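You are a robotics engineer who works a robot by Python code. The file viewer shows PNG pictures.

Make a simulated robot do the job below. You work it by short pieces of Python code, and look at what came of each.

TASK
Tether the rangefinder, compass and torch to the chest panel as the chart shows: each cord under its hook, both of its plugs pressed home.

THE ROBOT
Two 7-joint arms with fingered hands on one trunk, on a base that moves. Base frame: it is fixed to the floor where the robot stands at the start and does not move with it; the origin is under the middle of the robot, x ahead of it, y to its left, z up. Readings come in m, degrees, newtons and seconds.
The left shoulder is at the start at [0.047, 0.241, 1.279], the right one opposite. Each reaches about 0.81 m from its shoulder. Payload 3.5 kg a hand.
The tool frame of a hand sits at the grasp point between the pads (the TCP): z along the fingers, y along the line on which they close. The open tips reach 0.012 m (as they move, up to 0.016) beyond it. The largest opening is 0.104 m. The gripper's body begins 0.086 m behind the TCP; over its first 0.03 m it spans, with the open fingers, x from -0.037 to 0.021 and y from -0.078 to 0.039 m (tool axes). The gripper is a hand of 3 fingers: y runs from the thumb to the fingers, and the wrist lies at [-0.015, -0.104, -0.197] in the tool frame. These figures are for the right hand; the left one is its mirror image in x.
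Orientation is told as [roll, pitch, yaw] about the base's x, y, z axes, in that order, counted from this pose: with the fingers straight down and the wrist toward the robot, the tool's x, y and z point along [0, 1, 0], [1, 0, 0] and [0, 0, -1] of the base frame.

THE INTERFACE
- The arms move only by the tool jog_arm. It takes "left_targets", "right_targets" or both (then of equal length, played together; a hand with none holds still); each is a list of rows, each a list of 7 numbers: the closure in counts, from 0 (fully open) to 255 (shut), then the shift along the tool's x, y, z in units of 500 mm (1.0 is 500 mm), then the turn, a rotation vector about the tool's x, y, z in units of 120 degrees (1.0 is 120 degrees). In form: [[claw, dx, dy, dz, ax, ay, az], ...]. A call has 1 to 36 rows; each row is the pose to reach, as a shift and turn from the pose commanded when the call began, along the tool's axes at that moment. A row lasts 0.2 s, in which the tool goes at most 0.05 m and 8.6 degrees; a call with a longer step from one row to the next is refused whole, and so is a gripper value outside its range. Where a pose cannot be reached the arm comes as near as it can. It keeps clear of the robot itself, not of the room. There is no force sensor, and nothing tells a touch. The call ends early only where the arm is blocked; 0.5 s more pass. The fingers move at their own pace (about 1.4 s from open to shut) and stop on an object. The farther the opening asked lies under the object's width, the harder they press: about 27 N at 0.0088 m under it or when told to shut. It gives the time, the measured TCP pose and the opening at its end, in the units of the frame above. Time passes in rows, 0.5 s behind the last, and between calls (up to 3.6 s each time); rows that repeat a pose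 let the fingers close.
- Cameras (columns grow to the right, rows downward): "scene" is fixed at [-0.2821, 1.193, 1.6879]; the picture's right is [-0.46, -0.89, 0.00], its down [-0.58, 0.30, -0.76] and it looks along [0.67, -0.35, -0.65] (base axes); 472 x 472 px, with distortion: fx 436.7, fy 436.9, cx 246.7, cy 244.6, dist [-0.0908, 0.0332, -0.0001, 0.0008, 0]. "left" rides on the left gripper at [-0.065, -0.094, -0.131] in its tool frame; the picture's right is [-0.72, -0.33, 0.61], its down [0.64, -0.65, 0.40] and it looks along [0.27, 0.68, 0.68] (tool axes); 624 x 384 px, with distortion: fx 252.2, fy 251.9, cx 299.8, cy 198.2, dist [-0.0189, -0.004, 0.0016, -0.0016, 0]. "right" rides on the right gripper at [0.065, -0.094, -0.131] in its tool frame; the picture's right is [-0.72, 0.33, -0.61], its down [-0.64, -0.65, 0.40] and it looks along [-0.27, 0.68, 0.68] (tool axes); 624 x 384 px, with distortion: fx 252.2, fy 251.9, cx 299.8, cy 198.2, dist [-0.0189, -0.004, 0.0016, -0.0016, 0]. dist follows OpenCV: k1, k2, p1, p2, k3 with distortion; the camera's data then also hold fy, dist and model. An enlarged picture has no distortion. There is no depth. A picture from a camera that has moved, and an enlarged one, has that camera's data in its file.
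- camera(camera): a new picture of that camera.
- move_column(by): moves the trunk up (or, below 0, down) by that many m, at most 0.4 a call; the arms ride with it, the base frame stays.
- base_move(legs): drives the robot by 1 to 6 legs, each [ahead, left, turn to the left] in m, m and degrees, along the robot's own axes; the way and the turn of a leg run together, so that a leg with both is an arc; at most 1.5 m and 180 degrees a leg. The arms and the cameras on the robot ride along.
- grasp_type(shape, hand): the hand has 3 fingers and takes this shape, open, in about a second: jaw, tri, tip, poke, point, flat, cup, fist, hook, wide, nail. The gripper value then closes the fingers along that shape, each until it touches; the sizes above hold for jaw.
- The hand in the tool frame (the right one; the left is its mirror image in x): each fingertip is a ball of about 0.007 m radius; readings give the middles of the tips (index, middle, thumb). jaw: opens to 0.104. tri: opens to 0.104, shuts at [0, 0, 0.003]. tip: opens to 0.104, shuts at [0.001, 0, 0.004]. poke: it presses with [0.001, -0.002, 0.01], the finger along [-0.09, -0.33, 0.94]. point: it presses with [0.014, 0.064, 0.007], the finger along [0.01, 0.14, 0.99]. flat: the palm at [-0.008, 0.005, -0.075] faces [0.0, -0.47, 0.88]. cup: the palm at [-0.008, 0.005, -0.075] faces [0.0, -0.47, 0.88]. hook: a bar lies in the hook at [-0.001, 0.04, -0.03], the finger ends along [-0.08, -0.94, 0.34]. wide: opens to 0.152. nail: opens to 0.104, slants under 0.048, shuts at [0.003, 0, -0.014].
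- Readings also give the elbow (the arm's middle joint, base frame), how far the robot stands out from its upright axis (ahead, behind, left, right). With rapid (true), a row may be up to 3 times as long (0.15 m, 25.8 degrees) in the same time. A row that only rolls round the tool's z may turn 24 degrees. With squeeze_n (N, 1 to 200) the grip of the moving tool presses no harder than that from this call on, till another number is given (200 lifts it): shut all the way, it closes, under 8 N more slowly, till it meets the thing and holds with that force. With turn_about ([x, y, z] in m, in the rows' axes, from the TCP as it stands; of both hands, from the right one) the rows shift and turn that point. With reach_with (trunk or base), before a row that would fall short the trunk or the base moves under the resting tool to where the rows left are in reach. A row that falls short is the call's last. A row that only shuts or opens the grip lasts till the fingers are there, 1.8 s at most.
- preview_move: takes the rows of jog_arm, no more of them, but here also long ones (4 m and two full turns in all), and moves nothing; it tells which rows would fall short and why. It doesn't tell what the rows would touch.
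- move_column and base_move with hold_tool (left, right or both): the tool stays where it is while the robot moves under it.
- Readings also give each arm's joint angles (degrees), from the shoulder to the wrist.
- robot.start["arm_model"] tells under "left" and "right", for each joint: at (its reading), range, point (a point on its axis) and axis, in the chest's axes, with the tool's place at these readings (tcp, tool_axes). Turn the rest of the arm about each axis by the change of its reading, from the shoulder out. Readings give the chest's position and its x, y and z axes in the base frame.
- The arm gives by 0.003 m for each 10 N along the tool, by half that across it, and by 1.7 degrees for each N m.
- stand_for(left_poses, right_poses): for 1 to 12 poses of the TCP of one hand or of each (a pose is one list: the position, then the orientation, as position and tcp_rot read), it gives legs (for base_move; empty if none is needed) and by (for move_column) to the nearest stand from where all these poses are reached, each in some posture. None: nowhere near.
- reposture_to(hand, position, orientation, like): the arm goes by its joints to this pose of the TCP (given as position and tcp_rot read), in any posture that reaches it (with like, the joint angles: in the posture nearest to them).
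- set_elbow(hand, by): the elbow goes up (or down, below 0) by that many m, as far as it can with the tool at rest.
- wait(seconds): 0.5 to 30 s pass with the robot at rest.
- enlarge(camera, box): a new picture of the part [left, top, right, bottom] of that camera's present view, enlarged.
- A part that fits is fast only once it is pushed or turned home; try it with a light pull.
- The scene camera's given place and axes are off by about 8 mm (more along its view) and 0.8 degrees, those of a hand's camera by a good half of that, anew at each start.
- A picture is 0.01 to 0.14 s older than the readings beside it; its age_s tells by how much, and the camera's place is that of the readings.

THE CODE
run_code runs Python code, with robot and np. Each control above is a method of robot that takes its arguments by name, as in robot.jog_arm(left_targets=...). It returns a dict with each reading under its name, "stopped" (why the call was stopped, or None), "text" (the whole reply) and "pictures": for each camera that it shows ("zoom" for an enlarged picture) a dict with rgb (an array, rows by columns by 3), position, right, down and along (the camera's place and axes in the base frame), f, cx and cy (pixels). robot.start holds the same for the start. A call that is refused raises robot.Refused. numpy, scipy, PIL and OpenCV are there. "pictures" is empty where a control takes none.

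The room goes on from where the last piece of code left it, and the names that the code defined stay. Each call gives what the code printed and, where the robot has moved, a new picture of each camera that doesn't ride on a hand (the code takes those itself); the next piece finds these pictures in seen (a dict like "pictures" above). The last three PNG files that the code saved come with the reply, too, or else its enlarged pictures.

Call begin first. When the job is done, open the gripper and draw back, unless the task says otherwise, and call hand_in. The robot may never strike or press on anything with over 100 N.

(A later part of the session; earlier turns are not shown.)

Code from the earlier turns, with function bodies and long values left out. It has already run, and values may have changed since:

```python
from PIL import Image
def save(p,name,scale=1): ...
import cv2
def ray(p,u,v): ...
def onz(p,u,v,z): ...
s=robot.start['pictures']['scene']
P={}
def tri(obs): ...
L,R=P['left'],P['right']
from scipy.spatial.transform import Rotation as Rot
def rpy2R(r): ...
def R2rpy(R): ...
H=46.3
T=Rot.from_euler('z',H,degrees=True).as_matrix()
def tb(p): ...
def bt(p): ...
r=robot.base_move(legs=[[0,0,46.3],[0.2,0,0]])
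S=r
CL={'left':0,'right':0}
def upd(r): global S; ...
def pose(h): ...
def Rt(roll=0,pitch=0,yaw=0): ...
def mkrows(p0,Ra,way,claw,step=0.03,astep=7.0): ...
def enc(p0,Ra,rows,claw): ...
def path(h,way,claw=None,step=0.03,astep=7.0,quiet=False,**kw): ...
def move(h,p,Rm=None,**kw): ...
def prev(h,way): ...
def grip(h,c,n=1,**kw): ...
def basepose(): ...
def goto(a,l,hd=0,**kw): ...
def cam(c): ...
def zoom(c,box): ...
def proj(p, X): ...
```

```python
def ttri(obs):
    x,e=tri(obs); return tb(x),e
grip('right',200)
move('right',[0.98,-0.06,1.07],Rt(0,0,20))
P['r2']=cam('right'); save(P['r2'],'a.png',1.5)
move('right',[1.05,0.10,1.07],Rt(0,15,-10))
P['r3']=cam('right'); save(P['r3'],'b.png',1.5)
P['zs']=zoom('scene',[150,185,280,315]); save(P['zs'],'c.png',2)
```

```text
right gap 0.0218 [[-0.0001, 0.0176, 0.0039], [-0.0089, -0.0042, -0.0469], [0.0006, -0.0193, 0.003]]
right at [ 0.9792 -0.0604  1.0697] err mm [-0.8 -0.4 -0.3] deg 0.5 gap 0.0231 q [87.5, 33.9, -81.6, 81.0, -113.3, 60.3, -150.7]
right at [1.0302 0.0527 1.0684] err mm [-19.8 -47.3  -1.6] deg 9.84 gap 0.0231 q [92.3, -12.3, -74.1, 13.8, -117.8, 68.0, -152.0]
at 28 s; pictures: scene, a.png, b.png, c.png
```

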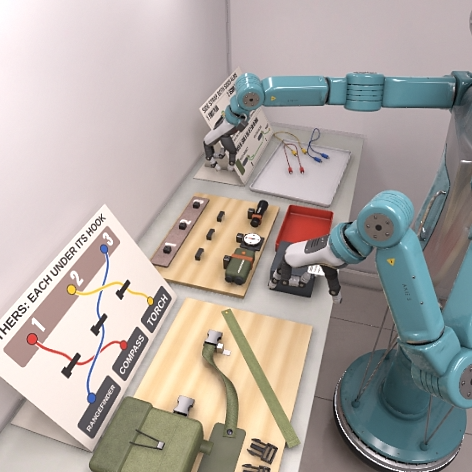

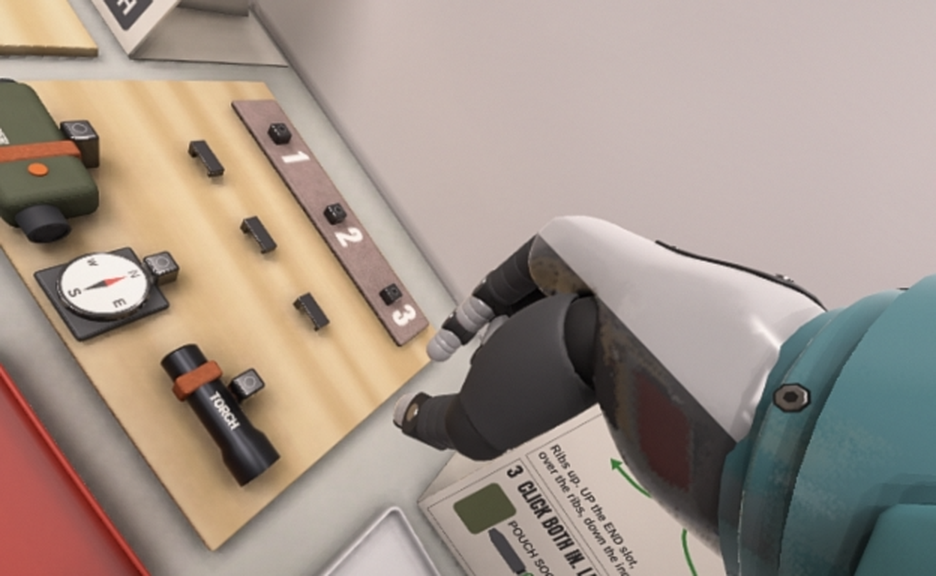

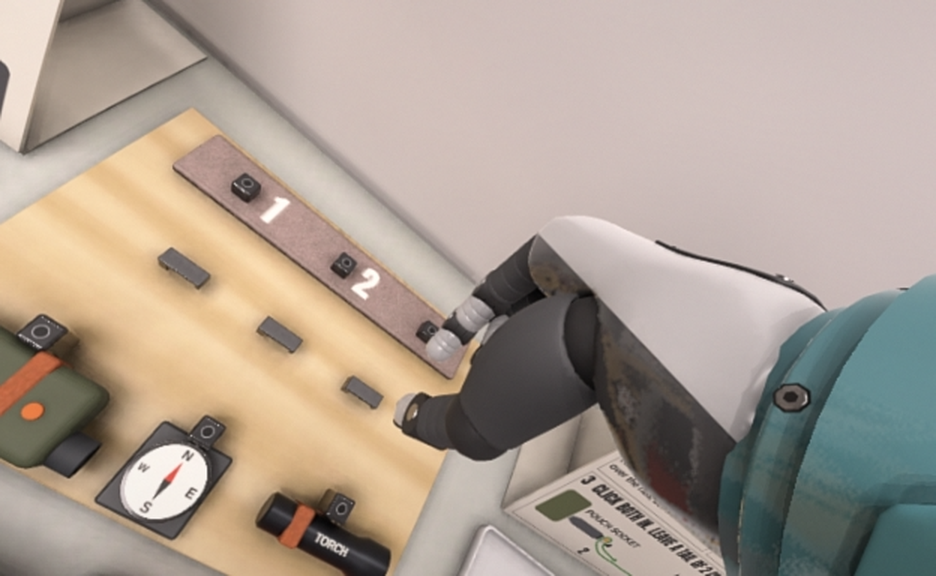

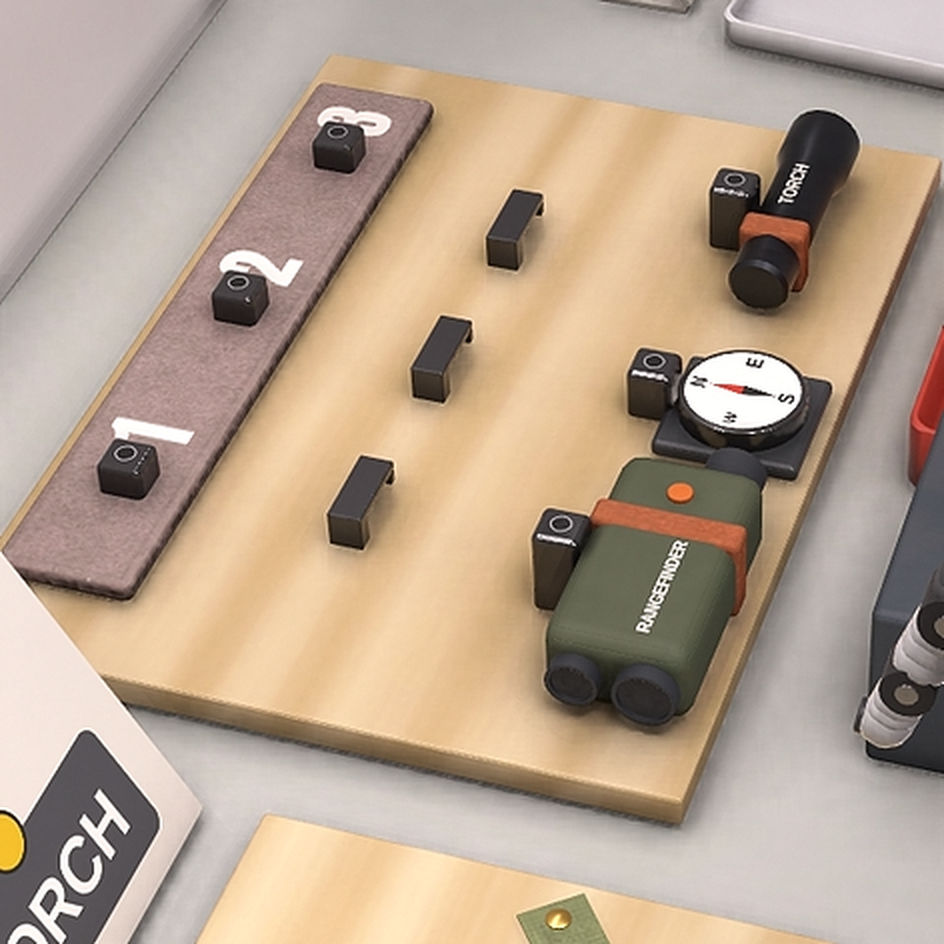

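```python
print(S['text'])
obs={'s1':[(237,137),(281,129),(247,183),(127,453)],'s2':[(336,222),(338,210),(346,262),(237,283)],'s3':[(419,297),(394,292),(429,329),(338,132)],
'rf':[(8,234),(79,130),(41,331),(561,523)],'co':[(186,366),(162,264),(208,431),(655,360)],'to':[(336,460),(249,382),(342,507),(736,179)]}
SK={}
for k,o in obs.items():
    SK[k],e=ttri([(P['r1'],o[0][0]/1.5,o[0][1]/1.5),(P['r2'],o[1][0]/1.5,o[1][1]/1.5),(P['r3'],o[2][0]/1.5,o[2][1]/1.5),(P['zs'],o[3][0]/2,o[3][1]/2)]); print(k,SK[k],e)
def bpose(p,Rm): return list(map(float,bt(p)))+list(map(float,R2rpy(T@Rm)))
for roll in (-40,0,40):
    r=robot.stand_for(right_poses=[bpose([1.14,0.2,0.92],Rt(roll,0,0)),bpose([1.14,0.0,0.92],Rt(roll,0,0)),bpose([0.96,0.2,0.92],Rt(roll,0,0))]); print(roll,r['text'])
```

```text
time: 28.0
left_position: [0.1518, 0.8629, 1.1146]
left_tcp_rot: [0.0, 0.0, 45.3]
left_finger_gap: 0.1041
left_shape: tip
left_fingertips: [[-0.0011, 0.0578, 0.002], [0.0089, -0.0043, -0.0467], [-0.0004, -0.0597, 0.0017]]
left_joint angles: [11.7, 46.0, 29.8, 137.3, 57.8, -111.3, 18.5]
left_elbow: [-0.0835, 0.7339, 1.0856]
right_position: [0.6737, 0.7812, 1.0684]
right_tcp_rot: [0.5, 10.6, 45.2]
right_finger_gap: 0.0231
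right_shape: tip
right_fingertips: [[0.0005, 0.0178, 0.0039], [-0.0089, -0.0042, -0.0469], [0.0006, -0.0193, 0.003]]
right_joint angles: [92.3, -12.3, -74.1, 13.8, -117.8, 68.0, -152.0]
right_elbow: [0.5219, 0.4685, 1.2775]
right hand out of reach, approached as far as the arm can: row 5 (row 5: the arm is stretched; short by 0.023 m and 4.0 degrees)
right joints allow a turn about the tool's z of: [0.0, -10.0]
trunk travel left (down, up): [-0.375, 0.379]
robot x, y, heading: [0.1801, 0.3343, 45.1]
stands out: [0.723, 0.24, 0.541, 0.303]
chest position: [0.1969, 0.353, 1.2823]
chest axes: [[0.7014, 0.7089, -0.0741], [-0.7109, 0.7033, 0.0001], [0.0522, 0.0526, 0.9972]]
s1 [1.137  0.2186 0.89  ] [0.0005, 0.0016, 0.0014, 0.0014]
s2 [1.1367 0.1115 0.8916] [0.0006, 0.002, 0.0025, 0.0019]
s3 [1.1346 0.0058 0.8928] [0.0026, 0.0035, 0.0051, 0.0039]
rf [0.9637 0.2221 0.9034] [0.0014, 0.0015, 0.0029, 0.003]
co [0.9632 0.1103 0.8916] [0.0023, 0.003, 0.0037, 0.0043]
to [ 0.9632 -0.0005  0.9013] [0.0026, 0.0026, 0.0049, 0.006]
-40 legs: [[0.075, 0.075, 0.0], [0.0, 0.0, 30.0]]
by: -0.2
0 legs: [[0.075, 0.075, 0.0], [0.0, 0.0, 30.0]]
by: -0.1
40 legs: [[0.075, 0.0, 0.0], [0.0, 0.0, 15.0]]
by: -0.2
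at 28 s; pictures: scene
```

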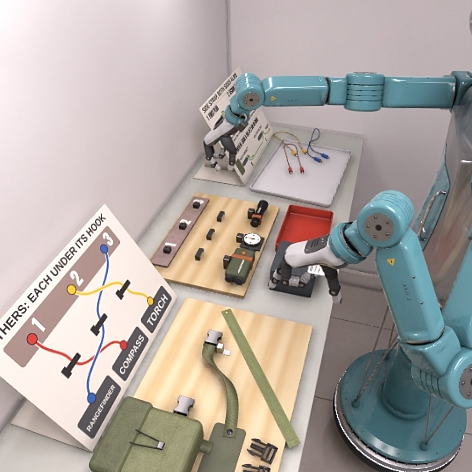

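```python
_path=path
def path(h,way,claw=None,step=0.03,astep=7.0,quiet=False,**kw):
    r=_path(h,way,claw,step,astep,quiet,**kw)
    for ln in r['text'].split('\n'):
        if 'reach' in ln or 'short' in ln or 'block' in ln or 'back' in ln: print('!!',ln)
    return r
AM=robot.start['arm_model']
def fk(h,q,pts=False):
    m=AM[h];Rm=np.eye(3);t=np.zeros(3);js=[];ax=[]
    for i in range(7):
        a=np.array(m['axis'][i]);a=a/np.linalg.norm(a);p=np.array(m['point'][i])
        js.append(Rm@p+t);ax.append(Rm@a)
        Ri=Rot.from_rotvec(a*np.radians(q[i]-m['at'][i])).as_matrix()
        t=Rm@(p-Ri@p)+t;Rm=Rm@Ri
    out=(Rm@np.array(m['tcp'])+t,Rm@np.array(m['tool_axes']).T)
    return out+(np.array(js),np.array(ax)) if pts else out
def chest(): return tb(S['chest position']),T.T@np.array(S['chest axes']).T
c,Rc=chest()
for h in ('left','right'):
    p,Rm=fk(h,S[h+'_joint angles']); print(c+Rc@p,pose(h)[0],np.degrees(Rot.from_matrix((Rc@Rm).T@pose(h)[1]).magnitude()))
move('right',[0.9,-0.05,1.12],Rt())
for i in range(2):
    upd(robot.move_column(by=-0.1,hold_tool='both')); print(chest(),S['trunk travel left (down, up)'],pose('right')[0],pose('left')[0],S['left_elbow'],S['right_elbow'],S['stands out'])
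```

```text
[0.7275 0.4873 1.115 ] [0.7287 0.4864 1.1146] 0.11412941373988544
[1.0293 0.0536 1.0676] [1.0302 0.0527 1.0684] 0.19856724257154232
right at [ 0.8974 -0.0518  1.119 ] err mm [-2.6 -1.8 -1. ] deg 0.3 gap 0.0231 q [95.4, 38.8, -84.2, 106.9, -121.5, 81.3, -111.6]
(array([0.4184, 0.1022, 1.1807]), array([[ 0.9889,  0.0173,  0.1474],
       [-0.0171,  0.9999, -0.0026],
       [-0.1474,  0.    ,  0.9891]])) [-0.275, 0.479] [ 0.8974 -0.0514  1.1204] [0.728  0.4849 1.1162] [-0.0959, 0.7987, 1.0878] [0.6946, 0.2769, 1.2311] [0.578, 0.24, 0.595, 0.471]
(array([0.4534, 0.0995, 1.0826]), array([[ 0.969 ,  0.0173,  0.2466],
       [-0.0168,  0.9999, -0.0043],
       [-0.2467,  0.    ,  0.9691]])) [-0.175, 0.579] [ 0.8979 -0.0512  1.1202] [0.7285 0.4849 1.1163] [-0.1196, 0.8007, 1.1053] [0.7018, 0.3128, 1.1772] [0.579, 0.24, 0.606, 0.461]
at 34 s; pictures: scene
```

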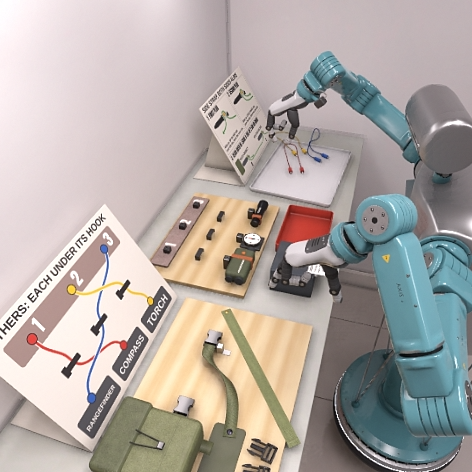

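```python
from scipy.optimize import least_squares
def ik(h,p,Rm,ch=None,q0=None,w=0.02,mid=False):
    c,Rc=ch if ch is not None else chest()
    pc=Rc.T@(np.array(p)-c);Rr=Rc.T@Rm
    rg=np.array(AM[h]['range']);lo,hi=rg[:,0]+1,rg[:,1]-1
    q=np.clip(np.array(q0 if q0 is not None else S[h+'_joint angles'],float),lo,hi)
    for it in range(80):
        pp,RR,js,ax=fk(h,q,True)
        e=np.r_[pc-pp,0.3*Rot.from_matrix(Rr@RR.T).as_rotvec()]
        J=np.vstack([np.cross(ax,pp-js).T,0.3*ax.T])
        W=np.ones(7)
        for _ in range(2):
            Jw=J*W; Ji=Jw.T@np.linalg.inv(Jw@Jw.T+1e-4*np.eye(6))
            dq=W*(Ji@e)
            if mid and it<50:
                g=-((q-(lo+hi)/2)/((hi-lo)/2))**5*0.3
                dq=dq+W*((np.eye(7)-Ji@Jw)@g)
            dq=np.degrees(dq); 
            bad=((q+dq<lo)&(q<=lo+1e-6))|((q+dq>hi)&(q>=hi-1e-6))
            if not bad.any(): break
            W[bad]=0
        m=np.abs(dq).max()
        if m>15: dq*=15/m
        q=np.clip(q+dq,lo,hi)
        if np.linalg.norm(e)<1e-4 and (not mid or it>=50): break
    pp,RR,js,ax=fk(h,q,True)
    err=np.linalg.norm(np.r_[pc-pp,0.3*Rot.from_matrix(Rr@RR.T).as_rotvec()])
    return q,err,c+js@Rc.T
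def chest_at(a,l,hd=0,dz=-0.2):
    off={0:(0.026,1.281,4.3),-0.1:(0.053,1.181,8.5),-0.2:(0.088,1.083,14.3)}[dz]
    Rz=Rot.from_euler('z',hd,degrees=True).as_matrix()
    return np.array([a,l,0])+Rz@np.array([off[0],0,off[1]]),Rz@Rot.from_euler('y',off[2],degrees=True).as_matrix()
print(Rt(40,0,0)[:,2], Rt(40,0,0)[:,0])
ch=chest_at(0.405,0.11)
for h,k in [('right','s3'),('right','co'),('right','to'),('left','s1'),('left','s2'),('left','rf')]:
  sg=1 if h=='right' else -1
  for roll in (-40,40):
    for yaw in (-30,0,30,60):
        Rm=Rt(sg*roll,0,sg*yaw)
        best=min((ik(h,SK[k]+[0,0,0.02],Rm,ch,q0,mid=True) for q0 in ([60,30,-60,70,-120,70,-110] if h=='right' else [60,30,60,70,120,-70,110],[30,30,0,70,0,0,0])),key=lambda x:round(x[1],3))
        print(h,k,roll,yaw,round(best[1],3),np.round(best[0]),'elbow',best[2][3].round(2))
```

```text
[ 0.      0.6428 -0.766 ] [0.     0.766  0.6428]
right s3 -40 -30 0.081 [ 105.  -22. -104.    3. -129.   94. -139.] elbow [0.78 0.01 1.07]
right s3 -40 0 0.0 [ 110.  -13. -112.   29. -120.   78. -145.] elbow [ 0.8  -0.04  1.09]
right s3 -40 30 0.0 [ 119.    9. -116.   70. -123.   60. -146.] elbow [ 0.81 -0.15  1.14]
right s3 -40 60 0.0 [ 126.   19. -128.   80. -115.   28. -166.] elbow [ 0.79 -0.2   1.17]
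right s3 40 -30 0.0 [ 103.   32.  -92.   84. -133.   52.  -67.] elbow [ 0.78 -0.27  1.07]
right s3 40 0 0.0 [  95.   31.  -77.   66.  -92.   42. -136.] elbow [ 0.78 -0.26  1.04]
right s3 40 30 0.019 [ 99.   5. -36.   7.  86. -75. -24.] elbow [ 0.82 -0.14  1.07]
right s3 40 60 0.098 [ 97.   9. -49.  18. 100. -94. -36.] elbow [ 0.81 -0.16  1.06]
right co -40 -30 0.032 [ 109.  -22. -101.   43.   63. -114.   73.] elbow [0.78 0.01 1.09]
right co -40 0 0.0 [ 124.  -15. -115.   74. -106.   98. -109.] elbow [ 0.79 -0.03  1.16]
right co -40 30 0.0 [ 127.   -1. -113.  100. -121.   83. -117.] elbow [ 0.79 -0.1   1.18]
right co -40 60 0.0 [ 126.   15. -113.  114. -135.   63. -135.] elbow [ 0.79 -0.18  1.18]
right co 40 -30 0.0 [ 114.   24. -105.  120. -142.   77.  -28.] elbow [ 0.8  -0.23  1.12]
right co 40 0 0.0 [  90.   37.  -78.  115. -133.   56.  -82.] elbow [ 0.76 -0.29  1.02]
right co 40 30 0.0 [  87.   34.  -70.   95.  -90.   50. -143.] elbow [ 0.77 -0.28  1.01]
right co 40 60 0.0 [ 84.  16. -54.  63. 105. -80.  -7.] elbow [ 0.8  -0.19  0.99]
right to -40 -30 0.0 [ 126.   -6. -122.   72.  -92.  106.  -98.] elbow [ 0.79 -0.08  1.17]
right to -40 0 0.0 [ 130.    5. -119.   98. -108.   95. -104.] elbow [ 0.79 -0.13  1.2 ]
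right to -40 30 0.0 [ 128.   20. -114.  117. -128.   83. -120.] elbow [ 0.78 -0.21  1.19]
right to -40 60 0.0 [ 124.   38. -111.  126. -137.   60. -147.] elbow [ 0.75 -0.3   1.16]
right to 40 -30 0.0 [  99.   49.  -88.  130. -144.   75.  -48.] elbow [ 0.73 -0.34  1.06]
right to 40 0 0.0 [  83.   55.  -68.  118. -118.   51. -100.] elbow [ 0.7  -0.36  1.02]
right to 40 30 0.0 [  75.   44.  -50.   96.  -84.   64. -157.] elbow [ 0.72 -0.33  0.98]
right to 40 60 0.0 [ 85.  29. -53.  65. 112. -87. -14.] elbow [ 0.78 -0.26  1.  ]
left s1 -40 -30 0.076 [  92.  -20.  -20.   24.  -37. -102.   34.] elbow [0.79 0.24 1.04]
left s1 -40 0 0.0 [ 95. -14. -58.  29.   5. -86.  22.] elbow [0.8  0.26 1.05]
left s1 -40 30 0.0 [ 68. -22.  -4.  70. 149.  76. 146.] elbow [0.75 0.24 0.93]
left s1 -40 60 0.0 [ 85.  21. -59.  79.  40. -63. -22.] elbow [0.79 0.44 0.99]
left s1 40 -30 0.0 [ 70.  18. -37.  84.  24. -72.  80.] elbow [0.77 0.43 0.93]
left s1 40 0 0.0 [ 76.  19. -33.  65.  59. -64.  34.] elbow [0.78 0.43 0.96]
left s1 40 30 0.021 [ 98.   7. -44.   9.  95. -75. -23.] elbow [0.81 0.36 1.07]
left s1 40 60 0.09 [100.   7. -61.  11. 112. -88. -40.] elbow [0.81 0.36 1.07]
left s2 -40 -30 0.105 [103. -22. -84.  22.  34. -99.  53.] elbow [0.78 0.21 1.08]
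left s2 -40 0 0.041 [105. -22. -97.  24.  44. -82.  36.] elbow [0.78 0.21 1.08]
left s2 -40 30 0.0 [ 96. -10. -73.  46.  24. -75.  13.] elbow [0.8  0.27 1.05]
left s2 -40 60 0.0 [ 90.   6. -66.  67.  36. -62. -14.] elbow [0.81 0.35 1.02]
left s2 40 -30 0.0 [ 78.   7. -50.  75.  20. -71.  92.] elbow [0.79 0.37 0.96]
left s2 40 0 0.0 [ 81.  10. -45.  60.  54. -58.  47.] elbow [0.8  0.38 0.98]
left s2 40 30 0.026 [100.  -6. -33.   3.  81. -67. -19.] elbow [0.81 0.3  1.08]
left s2 40 60 0.093 [ 99.  -3. -45.  11.  96. -83. -35.] elbow [0.81 0.32 1.07]
left rf -40 -30 0.059 [  60.  -22.  -22.   78.  -61. -114.    9.] elbow [0.73 0.23 0.91]
left rf -40 0 0.0 [ 54. -22. -28.  98. 127. 113. 166.] elbow [0.71 0.23 0.88]
left rf -40 30 0.0 [  50.   -9.  -31.  117.  -24. -110.  -27.] elbow [0.71 0.29 0.85]
left rf -40 60 0.0 [ 88.  39. -71. 126.  38. -80.   9.] elbow [0.76 0.52 1.02]
left rf 40 -30 0.0 [ 64.  38. -46. 130.  28. -91. 106.] elbow [0.72 0.52 0.93]
left rf 40 0 0.0 [ 60.  43. -36. 118.  58. -69.  67.] elbow [0.69 0.55 0.93]
left rf 40 30 0.0 [ 69.  40. -40.  96.  91. -70.  23.] elbow [0.72 0.53 0.96]
left rf 40 60 0.0 [ 85.  30. -54.  65. 113. -87. -14.] elbow [0.78 0.48 1.  ]
at 34 s; pictures: none, as the robot has not moved
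```

```python
print('Lchart top',ttri([(s,105,204),(P['l1'],399/1.5,6/1.5)]))
print('Lchart bot',ttri([(s,176,295),(P['l1'],553/1.5,187/1.5)]))
print('Rchart topL',ttri([(s,197,108),(L,206/1.5,216/1.5)]))
print('Rchart topR',ttri([(s,239,67),(L,298/1.5,54/1.5)]))
print('Rchart botL',ttri([(s,245,185),(P['r2'],418/1.5,503/1.5),(P['r3'],504/1.5,510/1.5)]))
print('box top far-left',ttri([(s,271,269),(P['l1'],742/1.5,172/1.5)]))
print('box top near-left',ttri([(s,316,279),(P['l1'],892/1.5,233/1.5)]))
print('board corner nl',ttri([(P['zs'],685/2,802/2),(P['l1'],662/1.5,212/1.5)]))
print('board corner fr',ttri([(P['zs'],332/2,55/2),(P['r2'],434/1.5,331/1.5)]))
print('board corner nr',ttri([(P['zs'],940/2,157/2),(P['r2'],216/1.5,549/1.5)]))
print('wall',[tb(onz(s,u,v,0.853)) for u,v in [(145,235),(190,172),(300,127),(360,136)]])
goto(0.40,0.11,0)
print(S['stands out'])
```

```text
Lchart top (array([1.2031, 0.3509, 1.1174]), [0.0002, 0.0002])
Lchart bot (array([1.0558, 0.3519, 0.8574]), [0.0033, 0.0033])
Rchart topL (array([ 1.1944, -0.195 ,  1.1169]), [0.0013, 0.0013])
Rchart topR (array([ 1.1825, -0.6041,  1.1159]), [0.0022, 0.0022])
Rchart botL (array([ 1.0342, -0.1756,  0.8669]), [0.0047, 0.0014, 0.0057])
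box top far-left (array([0.8311, 0.2606, 0.9304]), [0.0009, 0.0009])
box top near-left (array([0.7221, 0.252 , 0.9236]), [0.0044, 0.0044])
board corner nl (array([0.8896, 0.306 , 0.8679]), [0.0039, 0.0039])
board corner fr (array([ 1.1602, -0.0584,  0.8872]), [0.0041, 0.0041])
board corner nr (array([ 0.893 , -0.0853,  0.8717]), [0.0051, 0.0051])
wall [array([1.2486, 0.1462, 0.853 ]), array([ 1.2543, -0.2272,  0.853 ]), array([ 0.9414, -0.7037,  0.853 ]), array([ 0.6853, -0.6961,  0.853 ])]
base [ 0.4012  0.1113 -1.    ]
[0.579, 0.24, 0.607, 0.461]
at 35 s; pictures: scene
```

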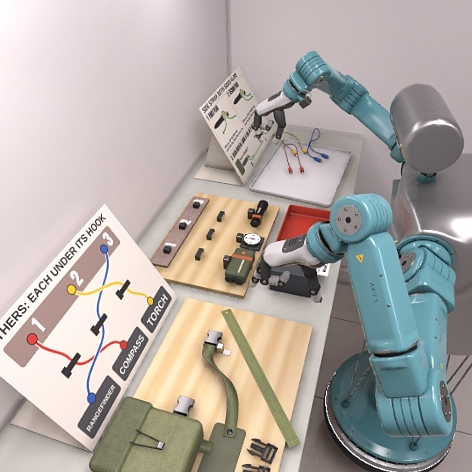

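```python
from scipy.ndimage import map_coordinates,gaussian_filter
def zoomat(c,X,p=None,mag=6):
    if p is None: p=cam(c)
    Hh,W=p['rgb'].shape[:2]; u,v=proj(p,X); w,h=W/mag,Hh/mag
    if not(0<u<W and 0<v<Hh) or (bt(X)-p['position'])@p['along']<0.02: return None
    x0=min(max(u-w/2,0),W-w);y0=min(max(v-h/2,0),Hh-h)
    return zoom(c,[x0,y0,x0+w,y0+h])
def ringfind(z,X,rad=0.0043,srch=45):
    g=gaussian_filter(z['rgb'].astype(float).mean(2),0.7)
    th=np.linspace(0,2*np.pi,40,endpoint=False)
    c0=proj(z,X)
    def circ(r): return np.array([proj(z,X+r*np.array([np.cos(t),np.sin(t),0])) for t in th])-c0
    def score(cs,sc):
        cc=[circ(r*sc) for r in (rad,rad-0.0009,rad+0.0009)]
        v=[map_coordinates(g,[cs[:,1,None]+k[None,:,1],cs[:,0,None]+k[None,:,0]],order=1,mode='nearest') for k in cc]
        d=v[0]-np.maximum(v[1],v[2])
        return (np.sign(d)*np.sqrt(np.abs(d))).mean(1)
    gx,gy=np.meshgrid(np.arange(-srch,srch+1,1.),np.arange(-srch,srch+1,1.))
    cs=c0+np.c_[gx.ravel(),gy.ravel()]; sc=score(cs,1); c=cs[sc.argmax()]
    gx,gy=np.meshgrid(np.arange(-2,2.01,.2),np.arange(-2,2.01,.2)); cs=c+np.c_[gx.ravel(),gy.ravel()]
    best=max(((score(cs,k),k) for k in (0.92,0.96,1,1.04,1.08)),key=lambda t:t[0].max())
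    return cs[best[0].argmax()],best[0].max(),best[1]
def boxd(p,lo,hi): return np.linalg.norm(np.maximum(0,np.maximum(np.array(lo)-p,p-np.array(hi))))
def chartd(p,l0,l1,a0,a1):
    A=np.array([a0,0.855]);B=np.array([a1,1.12]);q=p[[0,2]];t=np.clip((q-A)@(B-A)/((B-A)@(B-A)),0,1)
    return np.hypot(np.linalg.norm(q-A-t*(B-A)),max(0,l0-p[1],p[1]-l1))
def obst(p):
    return {'table':boxd(p,[0.66,-0.7,0],[1.3,2,0.855]),'wall':1.25-p[0],'rwall':p[1]+0.70,'box':boxd(p,[0.70,0.09,0.8],[0.845,0.265,0.932]),
     'rfd':boxd(p,[0.89,0.15,0.8],[0.975,0.29,0.912]),'torch':boxd(p,[0.91,-0.07,0.8],[0.975,0.06,0.905]),'comp':boxd(p,[0.89,0.08,0.8],[0.975,0.14,0.893]),'redtray':boxd(p,[0.69,-0.13,0.8],[0.87,0.1,0.885]),
     'board':boxd(p,[0.885,-0.09,0.8],[1.18,0.31,0.87]),'Lchart':chartd(p,0.345,0.8,1.05,1.2),'Rchart':chartd(p,-0.61,-0.18,1.035,1.185)}
def bodyspheres(h,p,Rm,js=None):
    m=np.array([1 if h=='right' else -1,1,1])
    sp=[('camera',[0.065,-0.094,-0.131],0.024),('knuck',[-0.005,0.035,-0.08],0.022),('palm',[-0.008,-0.01,-0.095],0.028),('palm2',[-0.012,-0.05,-0.125],0.035),('flange',[-0.015,-0.07,-0.155],0.042),('wrist',[-0.015,-0.104,-0.197],0.05),('thumb',[0,-0.03,-0.055],0.018),('mid',[-0.014,0.03,-0.035],0.011)]
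    out=[(n,p+Rm@(m*np.array(x)),r) for n,x,r in sp]
    if js is not None:
        out+=[('fore',js[5]+(js[3]-js[5])*t,0.055) for t in (0.25,0.5,0.75,1)]+[('upper',js[3]+(js[1]-js[3])*t,0.06) for t in (0.3,0.6)]
    return out
def clear(h,p,Rm,js=None,n=3):
    res=[]
    for nm,c,r in bodyspheres(h,np.array(p,float),Rm,js):
        for k,d in obst(c).items(): res.append((round(float(d-r),3),nm,k))
    return sorted(res)[:n]
def check(h,p,Rm,ch=None,q0=None):
    q,e,js=ik(h,p,Rm,ch,q0); print(h,np.round(p,3),'err',round(e,4),np.round(q),clear(h,p,Rm,js)); return q
move('right',[1.04,0.0,1.02],Rt(0,10,10))
p=cam('right'); ims=[]
for k in SK:
    z=zoomat('right',SK[k],p)
    if z is None: continue
    c,sc,kk=ringfind(z,SK[k]); print(k,c,proj(z,SK[k]),sc,kk)
    im=z['rgb'].copy(); cv2.circle(im,tuple(int(round(x)) for x in c),2,(0,255,0),-1); ims.append(im)
while len(ims)<6: ims.append(ims[0]*0)
Image.fromarray(np.vstack([np.hstack(ims[i:i+2]) for i in (0,2,4)])).save('a.png')
print({k:v for k,v in z.items() if k!='rgb'});print({k:v for k,v in p.items() if k!='rgb'})
```

```text
right at [1.0394 0.0006 1.0197] err mm [-0.6  0.6 -0.3] deg 0.18 gap 0.0231 q [114.2, 20.1, -76.5, 71.0, -103.9, 88.2, -141.3]
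s1 [334.2587 228.9526] [314.4587 193.5526] 1.0524872386238744 1.04
s2 [320.8648 191.671 ] [314.8648 190.471 ] 3.6579439344741487 0.92
s3 [354.6475 193.2073] [311.2475 189.6073] 0.7596223935858839 1.04
co [353.6677 173.7771] [318.2677 186.9771] 1.1479088641324329 1
to [335.6741 175.8527] [316.2741 187.0527] 1.2856066778194244 1.04
{'position': array([0.6245, 0.7297, 1.1649]), 'right': array([ 0.8336, -0.0417,  0.5508]), 'down': array([ 0.141 , -0.9481, -0.2852]), 'along': array([ 0.5341,  0.3154, -0.7844]), 'f': 1452.2, 'cx': 1044.1, 'cy': -564.7, 'age_s': 0.086}
{'position': array([0.6245, 0.7297, 1.1649]), 'right': array([ 0.8336, -0.0417,  0.5508]), 'down': array([ 0.141 , -0.9481, -0.2852]), 'along': array([ 0.5341,  0.3154, -0.7844]), 'f': 252.2, 'cx': 299.8, 'cy': 198.2, 'fy': 251.9, 'dist': array([-0.0189, -0.004 ,  0.0016, -0.0016,  0.    ]), 'model': 'radial', 'age_s': 0.086}
at 37 s; pictures: scene, a.png
```

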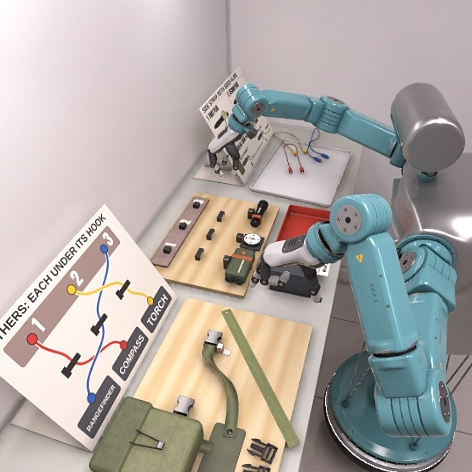

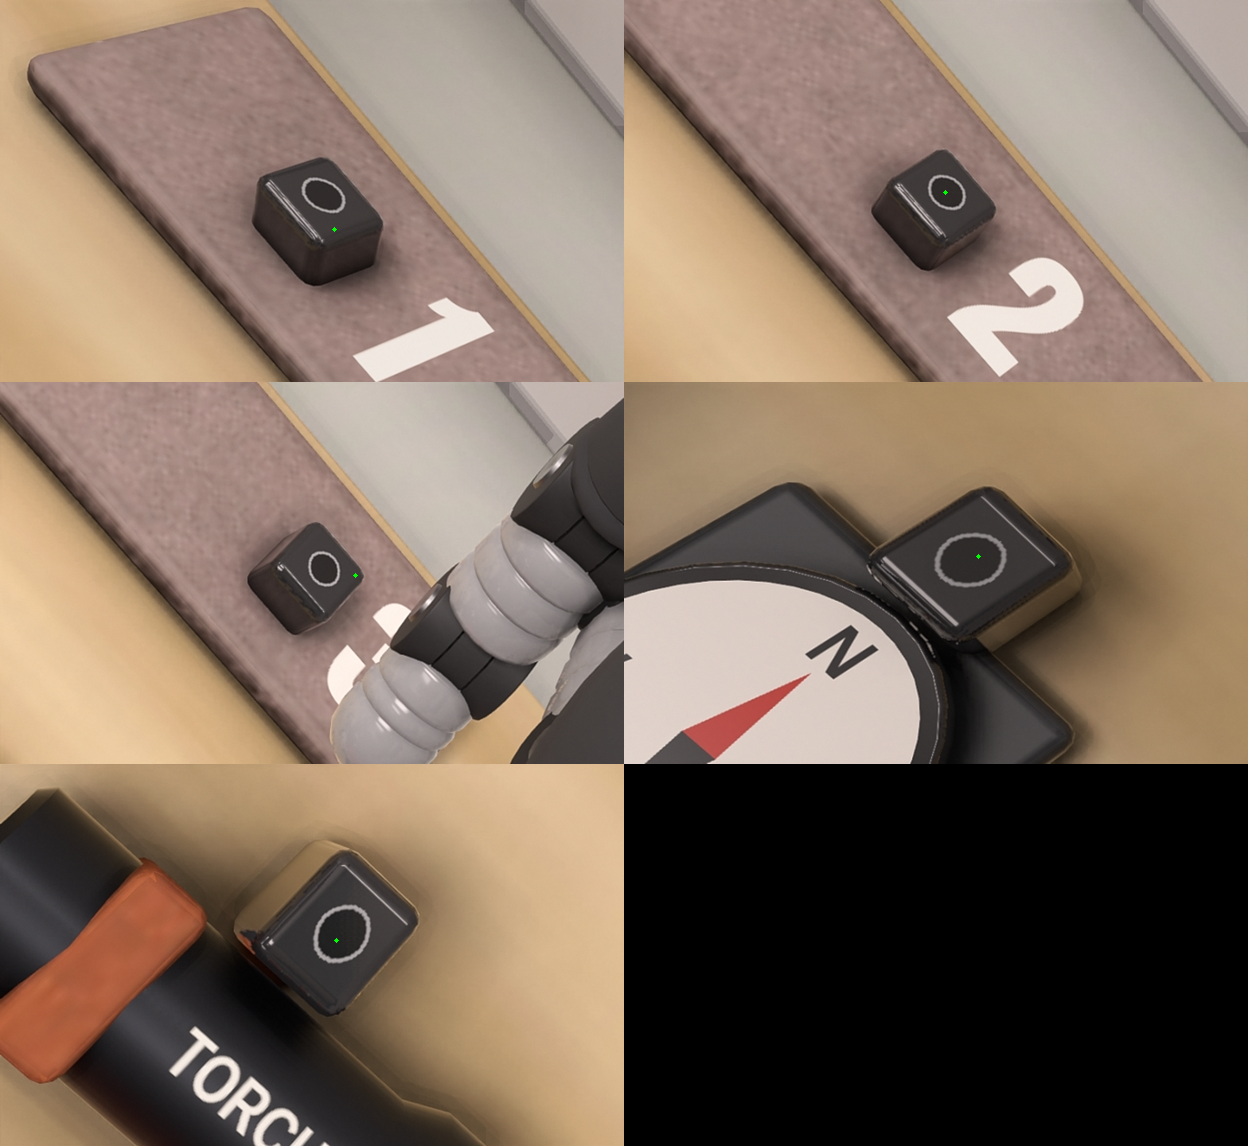

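```python
OBS=[];VIEW=[]
def collect(c,rad=0.0037,thr=2.0):
    p=cam(c); vi=len(VIEW); VIEW.append((c,{k:v for k,v in p.items() if k!='rgb'},pose(c) if c!='scene' else None,S.get(c+'_joint angles'),chest())); out=[]
    for k in SK:
        z=zoomat(c,SK[k],p)
        if z is None: continue
        cc,sc,kk=ringfind(z,SK[k],rad); out.append((k,round(sc,1),kk))
        if sc>thr: OBS.append((vi,k,(cc[0]-z['cx'])/z['f'],(cc[1]-z['cy'])/z['f']))
    print(out)
collect('right')
poses=[([1.0,-0.03,1.05],(0,10,30)),([1.05,0.05,1.03],(25,10,0)),([1.02,0.08,1.08],(-15,15,20)),([1.08,0.0,1.0],(10,0,25)),([0.98,0.02,1.0],(0,20,-15)),([1.0,0.0,1.08],(-10,25,50)),([1.05,0.1,1.0],(30,20,-20)),([1.08,0.1,1.02],(0,5,35))]
for p,o in poses: check('right',p,Rt(*o))
```

```text
[('s1', np.float64(9.9), 1), ('s2', np.float64(9.6), 1), ('s3', np.float64(9.7), 1), ('co', np.float64(9.0), 1), ('to', np.float64(10.1), 1)]
right [ 1.   -0.03  1.05] err 0.0 [ 115.   29.  -71.   79.  -94.   90. -160.] [(0.174, 'mid', 'torch'), (0.178, 'mid', 'Rchart'), (0.18, 'upper', 'redtray')]
right [1.05 0.05 1.03] err 0.0 [ 108.   22.  -69.   73. -101.   78. -121.] [(0.131, 'knuck', 'wall'), (0.155, 'mid', 'wall'), (0.164, 'upper', 'redtray')]
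right [1.02 0.08 1.08] err 0.0 [ 125.   -3.  -80.   47. -103.   97. -159.] [(0.163, 'knuck', 'wall'), (0.181, 'mid', 'wall'), (0.192, 'upper', 'redtray')]
right [1.08 0.   1.  ] err 0.0 [ 106.   24.  -70.   66.  -98.   72. -162.] [(0.108, 'knuck', 'wall'), (0.123, 'mid', 'wall'), (0.14, 'palm2', 'Rchart')]
right [0.98 0.02 1.  ] err 0.0 [ 114.   18.  -78.   78. -101.  102. -109.] [(0.113, 'mid', 'torch'), (0.139, 'thumb', 'torch'), (0.142, 'mid', 'board')]
right [1.   0.   1.08] err 0.0748 [ 120.   20.  -75.   72.  -92.  100. -171.] [(0.186, 'upper', 'redtray'), (0.193, 'knuck', 'wall'), (0.193, 'mid', 'torch')]
right [1.05 0.1  1.  ] err 0.0 [ 106.   16.  -72.   72. -106.   80.  -91.] [(0.131, 'mid', 'board'), (0.134, 'mid', 'torch'), (0.141, 'knuck', 'wall')]
right [1.08 0.1  1.02] err 0.0052 [ 117.    3.  -84.   46.  -90.   72. -171.] [(0.111, 'knuck', 'wall'), (0.124, 'mid', 'wall'), (0.139, 'palm', 'wall')]
at 37 s; pictures: 066_zoom.png, 067_zoom.png, 068_zoom.png
```

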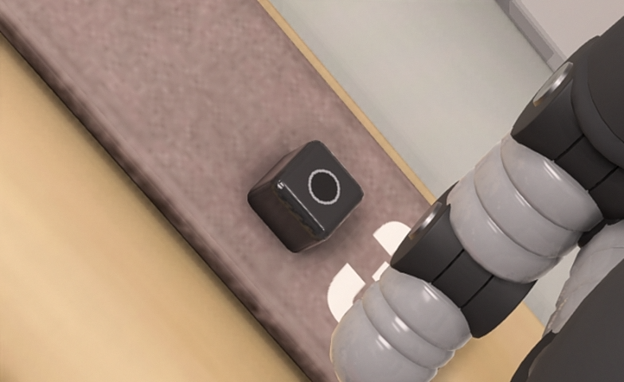

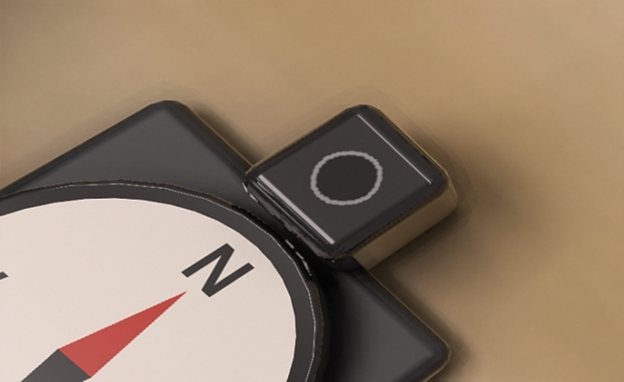

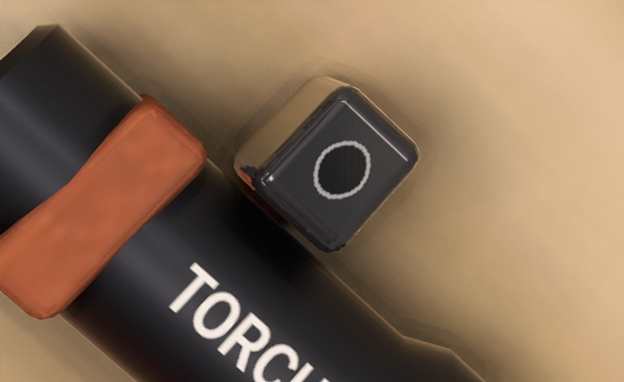

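```python
poses=[([1.0,-0.03,1.05],(0,10,30)),([1.05,0.05,1.03],(25,10,0)),([1.02,0.08,1.08],(-15,15,15)),([1.08,0.0,1.0],(10,0,22)),([0.98,0.02,1.0],(0,20,-15)),([1.05,0.1,1.0],(30,20,-20)),([1.0,0.05,0.98],(35,0,-10)),([0.97,-0.02,0.98],(-20,-10,30)),([1.06,0.06,0.97],(15,-10,0)),([0.95,0.0,1.05],(10,10,10)),([1.02,0.12,1.03],(20,25,0))]
for p,o in poses:
    move('right',p,Rt(*o),quiet=True); collect('right',thr=4)
move('right',[0.92,-0.12,1.08],Rt(10,0,0))
collect('scene',thr=3)
Image.new('RGB',(8,8)).save('a.png')
```

```text
[('s1', np.float64(8.6), 1), ('s2', np.float64(9.4), 1), ('s3', np.float64(9.3), 1), ('rf', np.float64(9.4), 1), ('co', np.float64(7.7), 1), ('to', np.float64(9.8), 1)]
[('s1', np.float64(9.2), 1), ('s2', np.float64(10.2), 1), ('s3', np.float64(0.1), 0.96), ('rf', np.float64(10.5), 1), ('co', np.float64(8.8), 1)]
[('s1', np.float64(10.0), 1), ('s2', np.float64(9.3), 1), ('s3', np.float64(4.2), 0.96), ('rf', np.float64(9.8), 1), ('co', np.float64(8.8), 1), ('to', np.float64(9.7), 1)]
[('s1', np.float64(9.5), 1), ('s2', np.float64(10.1), 1), ('s3', np.float64(9.9), 1), ('co', np.float64(9.3), 1)]
[('s1', np.float64(9.8), 1), ('s2', np.float64(9.8), 1), ('s3', np.float64(9.8), 1), ('co', np.float64(8.8), 1), ('to', np.float64(6.9), 1)]
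[('s1', np.float64(10.1), 1), ('s2', np.float64(10.1), 1), ('s3', np.float64(0.2), 1.04), ('rf', np.float64(8.4), 1), ('co', np.float64(9.2), 1), ('to', np.float64(10.3), 1)]
[('s1', np.float64(9.1), 1), ('s2', np.float64(9.4), 1), ('s3', np.float64(0.2), 1.04), ('rf', np.float64(6.9), 1), ('co', np.float64(5.0), 1), ('to', np.float64(4.9), 0.96)]
[('s1', np.float64(7.5), 1), ('s2', np.float64(7.9), 1), ('s3', np.float64(8.0), 1), ('co', np.float64(9.0), 0.96), ('to', np.float64(10.2), 0.96)]
[('s1', np.float64(9.5), 1), ('s2', np.float64(10.1), 1), ('s3', np.float64(0.3), 1.08)]
[('s1', np.float64(8.7), 1.04), ('s2', np.float64(9.3), 1), ('s3', np.float64(8.8), 1), ('rf', np.float64(6.2), 1), ('co', np.float64(4.8), 1), ('to', np.float64(4.6), 1)]
[('s1', np.float64(9.5), 1), ('s2', np.float64(9.9), 1), ('s3', np.float64(0.2), 0.96), ('rf', np.float64(8.8), 1), ('co', np.float64(9.0), 1), ('to', np.float64(10.5), 1)]
right at [ 0.9222 -0.1207  1.0797] err mm [ 2.2 -0.7 -0.3] deg 0.33 gap 0.0231 q [123.9, 57.7, -75.2, 112.7, -93.7, 86.2, -121.0]
[('s1', np.float64(7.1), 1.08), ('s2', np.float64(6.7), 1.08), ('s3', np.float64(6.0), 1.08), ('rf', np.float64(7.6), 1.08), ('co', np.float64(7.1), 1.08), ('to', np.float64(6.3), 1.08)]
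at 57 s; pictures: scene, a.png
```

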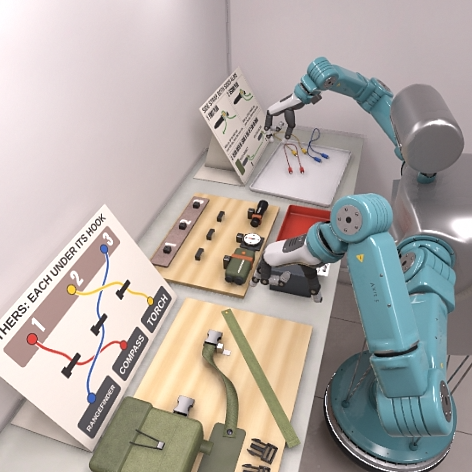

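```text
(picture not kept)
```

```python
print(S['left_joint angles'],pose('left')[0])
q=None
for p,o in [([0.85,0.35,1.08],(0,0,0)),([0.92,0.3,1.08],(10,0,0))]+[([p[0],0.22-p[1],p[2]],o) for p,o in poses]:
    q=check('left',p,Rt(-o[0],o[1],-o[2]),q0=q)
prev('left',[([0.92,0.3,1.08],Rt(-10,0,0)),([1.0,0.25,1.05],Rt(0,10,-30))])
```

```text
[46.6, 90.7, 26.0, 124.6, 103.1, -107.0, 36.7] [0.7622 0.4953 1.1166]
left [0.85 0.35 1.08] err 0.0 [ 12. 132.  32. 128. 108. -60.  59.] [(0.2, 'mid', 'box'), (0.202, 'thumb', 'box'), (0.205, 'mid', 'rfd')]
left [0.92 0.3  1.08] err 0.0 [ -3. 139.  37. 115. 111. -50.  60.] [(0.191, 'mid', 'rfd'), (0.194, 'thumb', 'box'), (0.204, 'mid', 'Lchart')]
left [1.   0.25 1.05] err 0.0012 [-53. 146.  90.  82.  98. -80.  21.] [(0.146, 'mid', 'Lchart'), (0.157, 'knuck', 'Lchart'), (0.168, 'mid', 'rfd')]
left [1.05 0.17 1.03] err 0.0503 [-64. 146.  98.  81.  87. -70.  66.] [(0.131, 'knuck', 'wall'), (0.135, 'knuck', 'Lchart'), (0.149, 'palm', 'Lchart')]
left [1.02 0.14 1.08] err 0.2089 [-55. 146.  98.  82.  83. -95.  53.] [(0.16, 'knuck', 'wall'), (0.18, 'mid', 'wall'), (0.189, 'upper', 'box')]
left [1.08 0.22 1.  ] err 0.0273 [-65. 146.  93.  75.  89. -63.  28.] [(0.106, 'palm', 'Lchart'), (0.108, 'knuck', 'Lchart'), (0.109, 'knuck', 'wall')]
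left [0.98 0.2  1.  ] err 0.084 [-64. 146.  99.  89.  84. -98.  80.] [(0.107, 'mid', 'rfd'), (0.132, 'thumb', 'rfd'), (0.141, 'knuck', 'rfd')]
left [1.05 0.12 1.  ] err 0.0979 [-55. 146.  79.  86.  90. -61. 102.] [(0.129, 'mid', 'rfd'), (0.131, 'mid', 'board'), (0.135, 'thumb', 'rfd')]
left [1.   0.17 0.98] err 0.0 [-54. 139.  74. 111.  64. -50. 108.] [(0.09, 'mid', 'rfd'), (0.095, 'thumb', 'rfd'), (0.113, 'palm', 'rfd')]
left [0.97 0.24 0.98] err 0.0 [-39. 141.  63. 122.  59. -60.  61.] [(0.096, 'thumb', 'rfd'), (0.1, 'mid', 'rfd'), (0.107, 'camera', 'box')]
left [1.06 0.16 0.97] err 0.0234 [-65. 146.  86. 100.  57. -62.  83.] [(0.097, 'thumb', 'rfd'), (0.119, 'thumb', 'comp'), (0.124, 'mid', 'board')]
left [0.95 0.22 1.05] err 0.0 [-52. 142.  92.  98.  95. -80.  57.] [(0.154, 'mid', 'rfd'), (0.179, 'thumb', 'box'), (0.179, 'thumb', 'rfd')]
left [1.02 0.1  1.03] err 0.1067 [-49. 146.  76.  88. 108. -62.  73.] [(0.145, 'knuck', 'wall'), (0.146, 'mid', 'rfd'), (0.161, 'mid', 'comp')]
every row is in reach
left fingertips at the last pose, as now bent (base frame): [[0.565, 0.911, 1.037], [0.511, 0.906, 1.096], [0.453, 0.879, 1.057]]
at 57 s; pictures: scene
```

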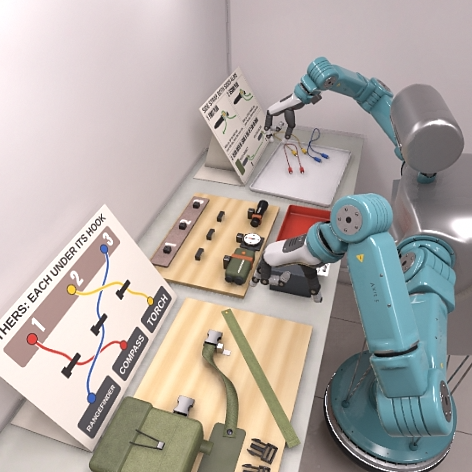

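```python
q=check('left',[0.85,0.40,1.12],Rt(-5,0,0),q0=[110,50,-75,110,80,-85,60])
def repost(h,p,Rm,like):
    b=bpose(p,Rm); r=upd(robot.reposture_to(hand=h,position=b[:3],orientation=b[3:],like=[float(x) for x in like])); print(h,pose(h)[0],S[h+'_joint angles'],tb(S[h+'_elbow'])); return r
try:
    repost('left',[0.85,0.40,1.12],Rt(-5,0,0),q)
except Exception as e: print(e)
```

```text
left [0.85 0.4  1.12] err 0.0 [ 127.   69.  -63.  119.   94. -102.   53.] [(0.207, 'upper', 'table'), (0.214, 'upper', 'table'), (0.232, 'fore', 'table')]
left [0.8495 0.3993 1.1206] [110.2, 67.4, -48.7, 121.2, 89.5, -104.4, 53.5] [0.6403 0.6149 1.1337]
at 60 s; pictures: scene
```

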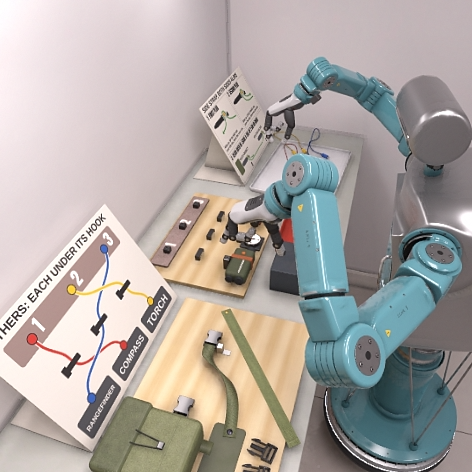

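```python
grip('left',200)
move('left',[0.92,0.3,1.08],Rt(-10,0,0))
for p,o in poses:
    move('left',[p[0],0.22-p[1],p[2]],Rt(-o[0],o[1],-o[2]),quiet=True); collect('left',thr=4)
move('left',[0.88,0.32,1.08],Rt(-10,0,0))
keys=list(SK)
def camR(p): return np.array([p['right'],p['down'],p['along']]).T
def solve(verbose=True):
    nv=len(VIEW)
    def unpack(x): return x[:18].reshape(6,3),{'right':x[18:24],'left':x[24:30],'scene':x[30:36]},x[36:].reshape(nv,6)
    def res(x):
        X,cal,dv=unpack(x);r=[]
        for vi,k,u,v in OBS:
            c,p=VIEW[vi][:2];Rc=camR(p);o=p['position']+Rc@cal[c][:3]+dv[vi,:3]
            Rc=Rot.from_rotvec(dv[vi,3:]).as_matrix()@Rc@Rot.from_rotvec(cal[c][3:]).as_matrix()
            d=Rc.T@(bt(X[keys.index(k)])-o); r+=[(d[0]/d[2]-u)/0.0004,(d[1]/d[2]-v)/0.0004]
        r+=list((dv/[.0007,.0007,.0007,.002,.002,.002]).ravel())
        for c in cal: r+=list(cal[c]/([.003]*3+[.005]*3 if c!='scene' else [.008]*3+[.01]*3))
        return np.array(r)
    x0=np.r_[np.array([SK[k] for k in keys]).ravel(),np.zeros(18+6*nv)]
    sol=least_squares(res,x0,x_scale=0.001,loss='soft_l1',f_scale=2)
    X,cal,dv=unpack(sol.x)
    print(dict(zip(keys,X)));print(cal);print('view sd',dv.std(0),'pix rms',sol.fun[:2*len(OBS)].std(),np.abs(sol.fun[:2*len(OBS)]).max())
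    return X,cal,dv
X,CAL,dv=solve()
Image.new('RGB',(8,8)).save('a.png')
```

```text
left gap 0.0193 [[-0.0002, 0.0167, 0.0042], [0.0089, -0.0043, -0.0467], [0.0006, -0.0194, 0.0023]]
left at [0.9205 0.3008 1.0803] err mm [0.5 0.8 0.3] deg 0.14 gap 0.0204 q [104.7, 50.6, -55.7, 115.9, 76.1, -97.6, 64.1]
[('s1', np.float64(9.5), 1.04), ('s2', np.float64(9.1), 1.04), ('s3', np.float64(9.0), 1.04), ('rf', np.float64(10.6), 1.04), ('co', np.float64(8.3), 1.04), ('to', np.float64(10.1), 1.04)]
[('s1', np.float64(0.2), 0.96), ('s2', np.float64(9.7), 1.04), ('s3', np.float64(9.5), 1.04), ('co', np.float64(9.9), 1.04), ('to', np.float64(11.2), 1.04)]
[('s1', np.float64(8.4), 1.04), ('s2', np.float64(9.8), 1.04), ('s3', np.float64(9.1), 1.04), ('rf', np.float64(9.6), 1.04), ('co', np.float64(10.4), 1.04), ('to', np.float64(10.0), 1.04)]
[('s1', np.float64(9.7), 1.04), ('s2', np.float64(9.8), 1.04), ('s3', np.float64(10.0), 1.04), ('co', np.float64(10.1), 1.04)]
[('s1', np.float64(9.8), 1.04), ('s2', np.float64(10.1), 1.04), ('s3', np.float64(10.4), 1.04), ('rf', np.float64(6.9), 1.04), ('co', np.float64(10.1), 1.04), ('to', np.float64(10.7), 1.04)]
[('s1', np.float64(0.2), 0.96), ('s2', np.float64(9.6), 1.04), ('s3', np.float64(9.6), 1.04), ('rf', np.float64(10.9), 1.04), ('co', np.float64(9.8), 1.04), ('to', np.float64(11.4), 1.04)]
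[('s1', np.float64(0.1), 1.04), ('s2', np.float64(9.7), 1.04), ('s3', np.float64(9.6), 1.04), ('rf', np.float64(1.4), 0.92), ('co', np.float64(4.2), 1.04), ('to', np.float64(10.2), 1.04)]
[('s1', np.float64(8.2), 1.04), ('s2', np.float64(7.7), 1.04), ('s3', np.float64(7.3), 1.04), ('rf', np.float64(10.0), 1.04), ('co', np.float64(10.5), 1.04)]
[('s1', np.float64(0.1), 1), ('s2', np.float64(9.7), 1.04), ('s3', np.float64(10.1), 1.04)]
[('s1', np.float64(8.9), 1.04), ('s2', np.float64(9.1), 1.04), ('s3', np.float64(9.0), 1.04), ('rf', np.float64(3.4), 1.04), ('co', np.float64(3.8), 1.04), ('to', np.float64(6.2), 1.04)]
[('s1', np.float64(0.1), 0.92), ('s2', np.float64(9.4), 1.04), ('s3', np.float64(9.1), 1.04), ('rf', np.float64(7.8), 1.04), ('co', np.float64(8.4), 1.04), ('to', np.float64(11.1), 1.04)]
left at [0.8788 0.3188 1.0791] err mm [-1.2 -1.2 -0.9] deg 0.7 gap 0.0204 q [110.1, 59.3, -58.5, 124.8, 83.1, -95.4, 67.5]
{'s1': array([1.1441, 0.2214, 0.8917]), 's2': array([1.1447, 0.112 , 0.8919]), 's3': array([1.1454, 0.0027, 0.8919]), 'rf': array([0.9676, 0.2253, 0.9056]), 'co': array([0.9682, 0.111 , 0.8918]), 'to': array([ 0.9689, -0.0033,  0.8999])}
{'right': array([ 0.0047, -0.003 , -0.0061,  0.0022,  0.0046, -0.0036]), 'left': array([-0.0022, -0.0039,  0.0042, -0.0056,  0.    , -0.0034]), 'scene': array([-0.003 , -0.001 ,  0.0114, -0.0006, -0.0043, -0.0043])}
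view sd [0.0005 0.0005 0.0006 0.0009 0.0009 0.0011] pix rms 0.2507006961151673 0.7807876799420521
at 84 s; pictures: scene, a.png
```

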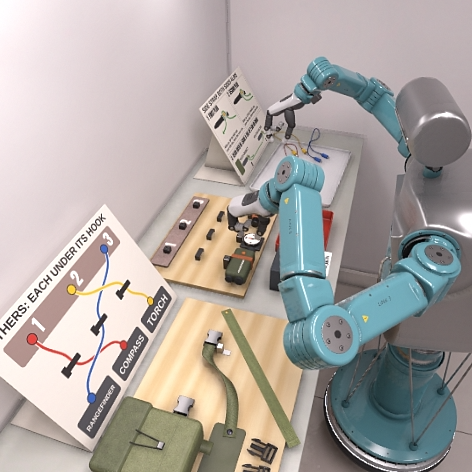

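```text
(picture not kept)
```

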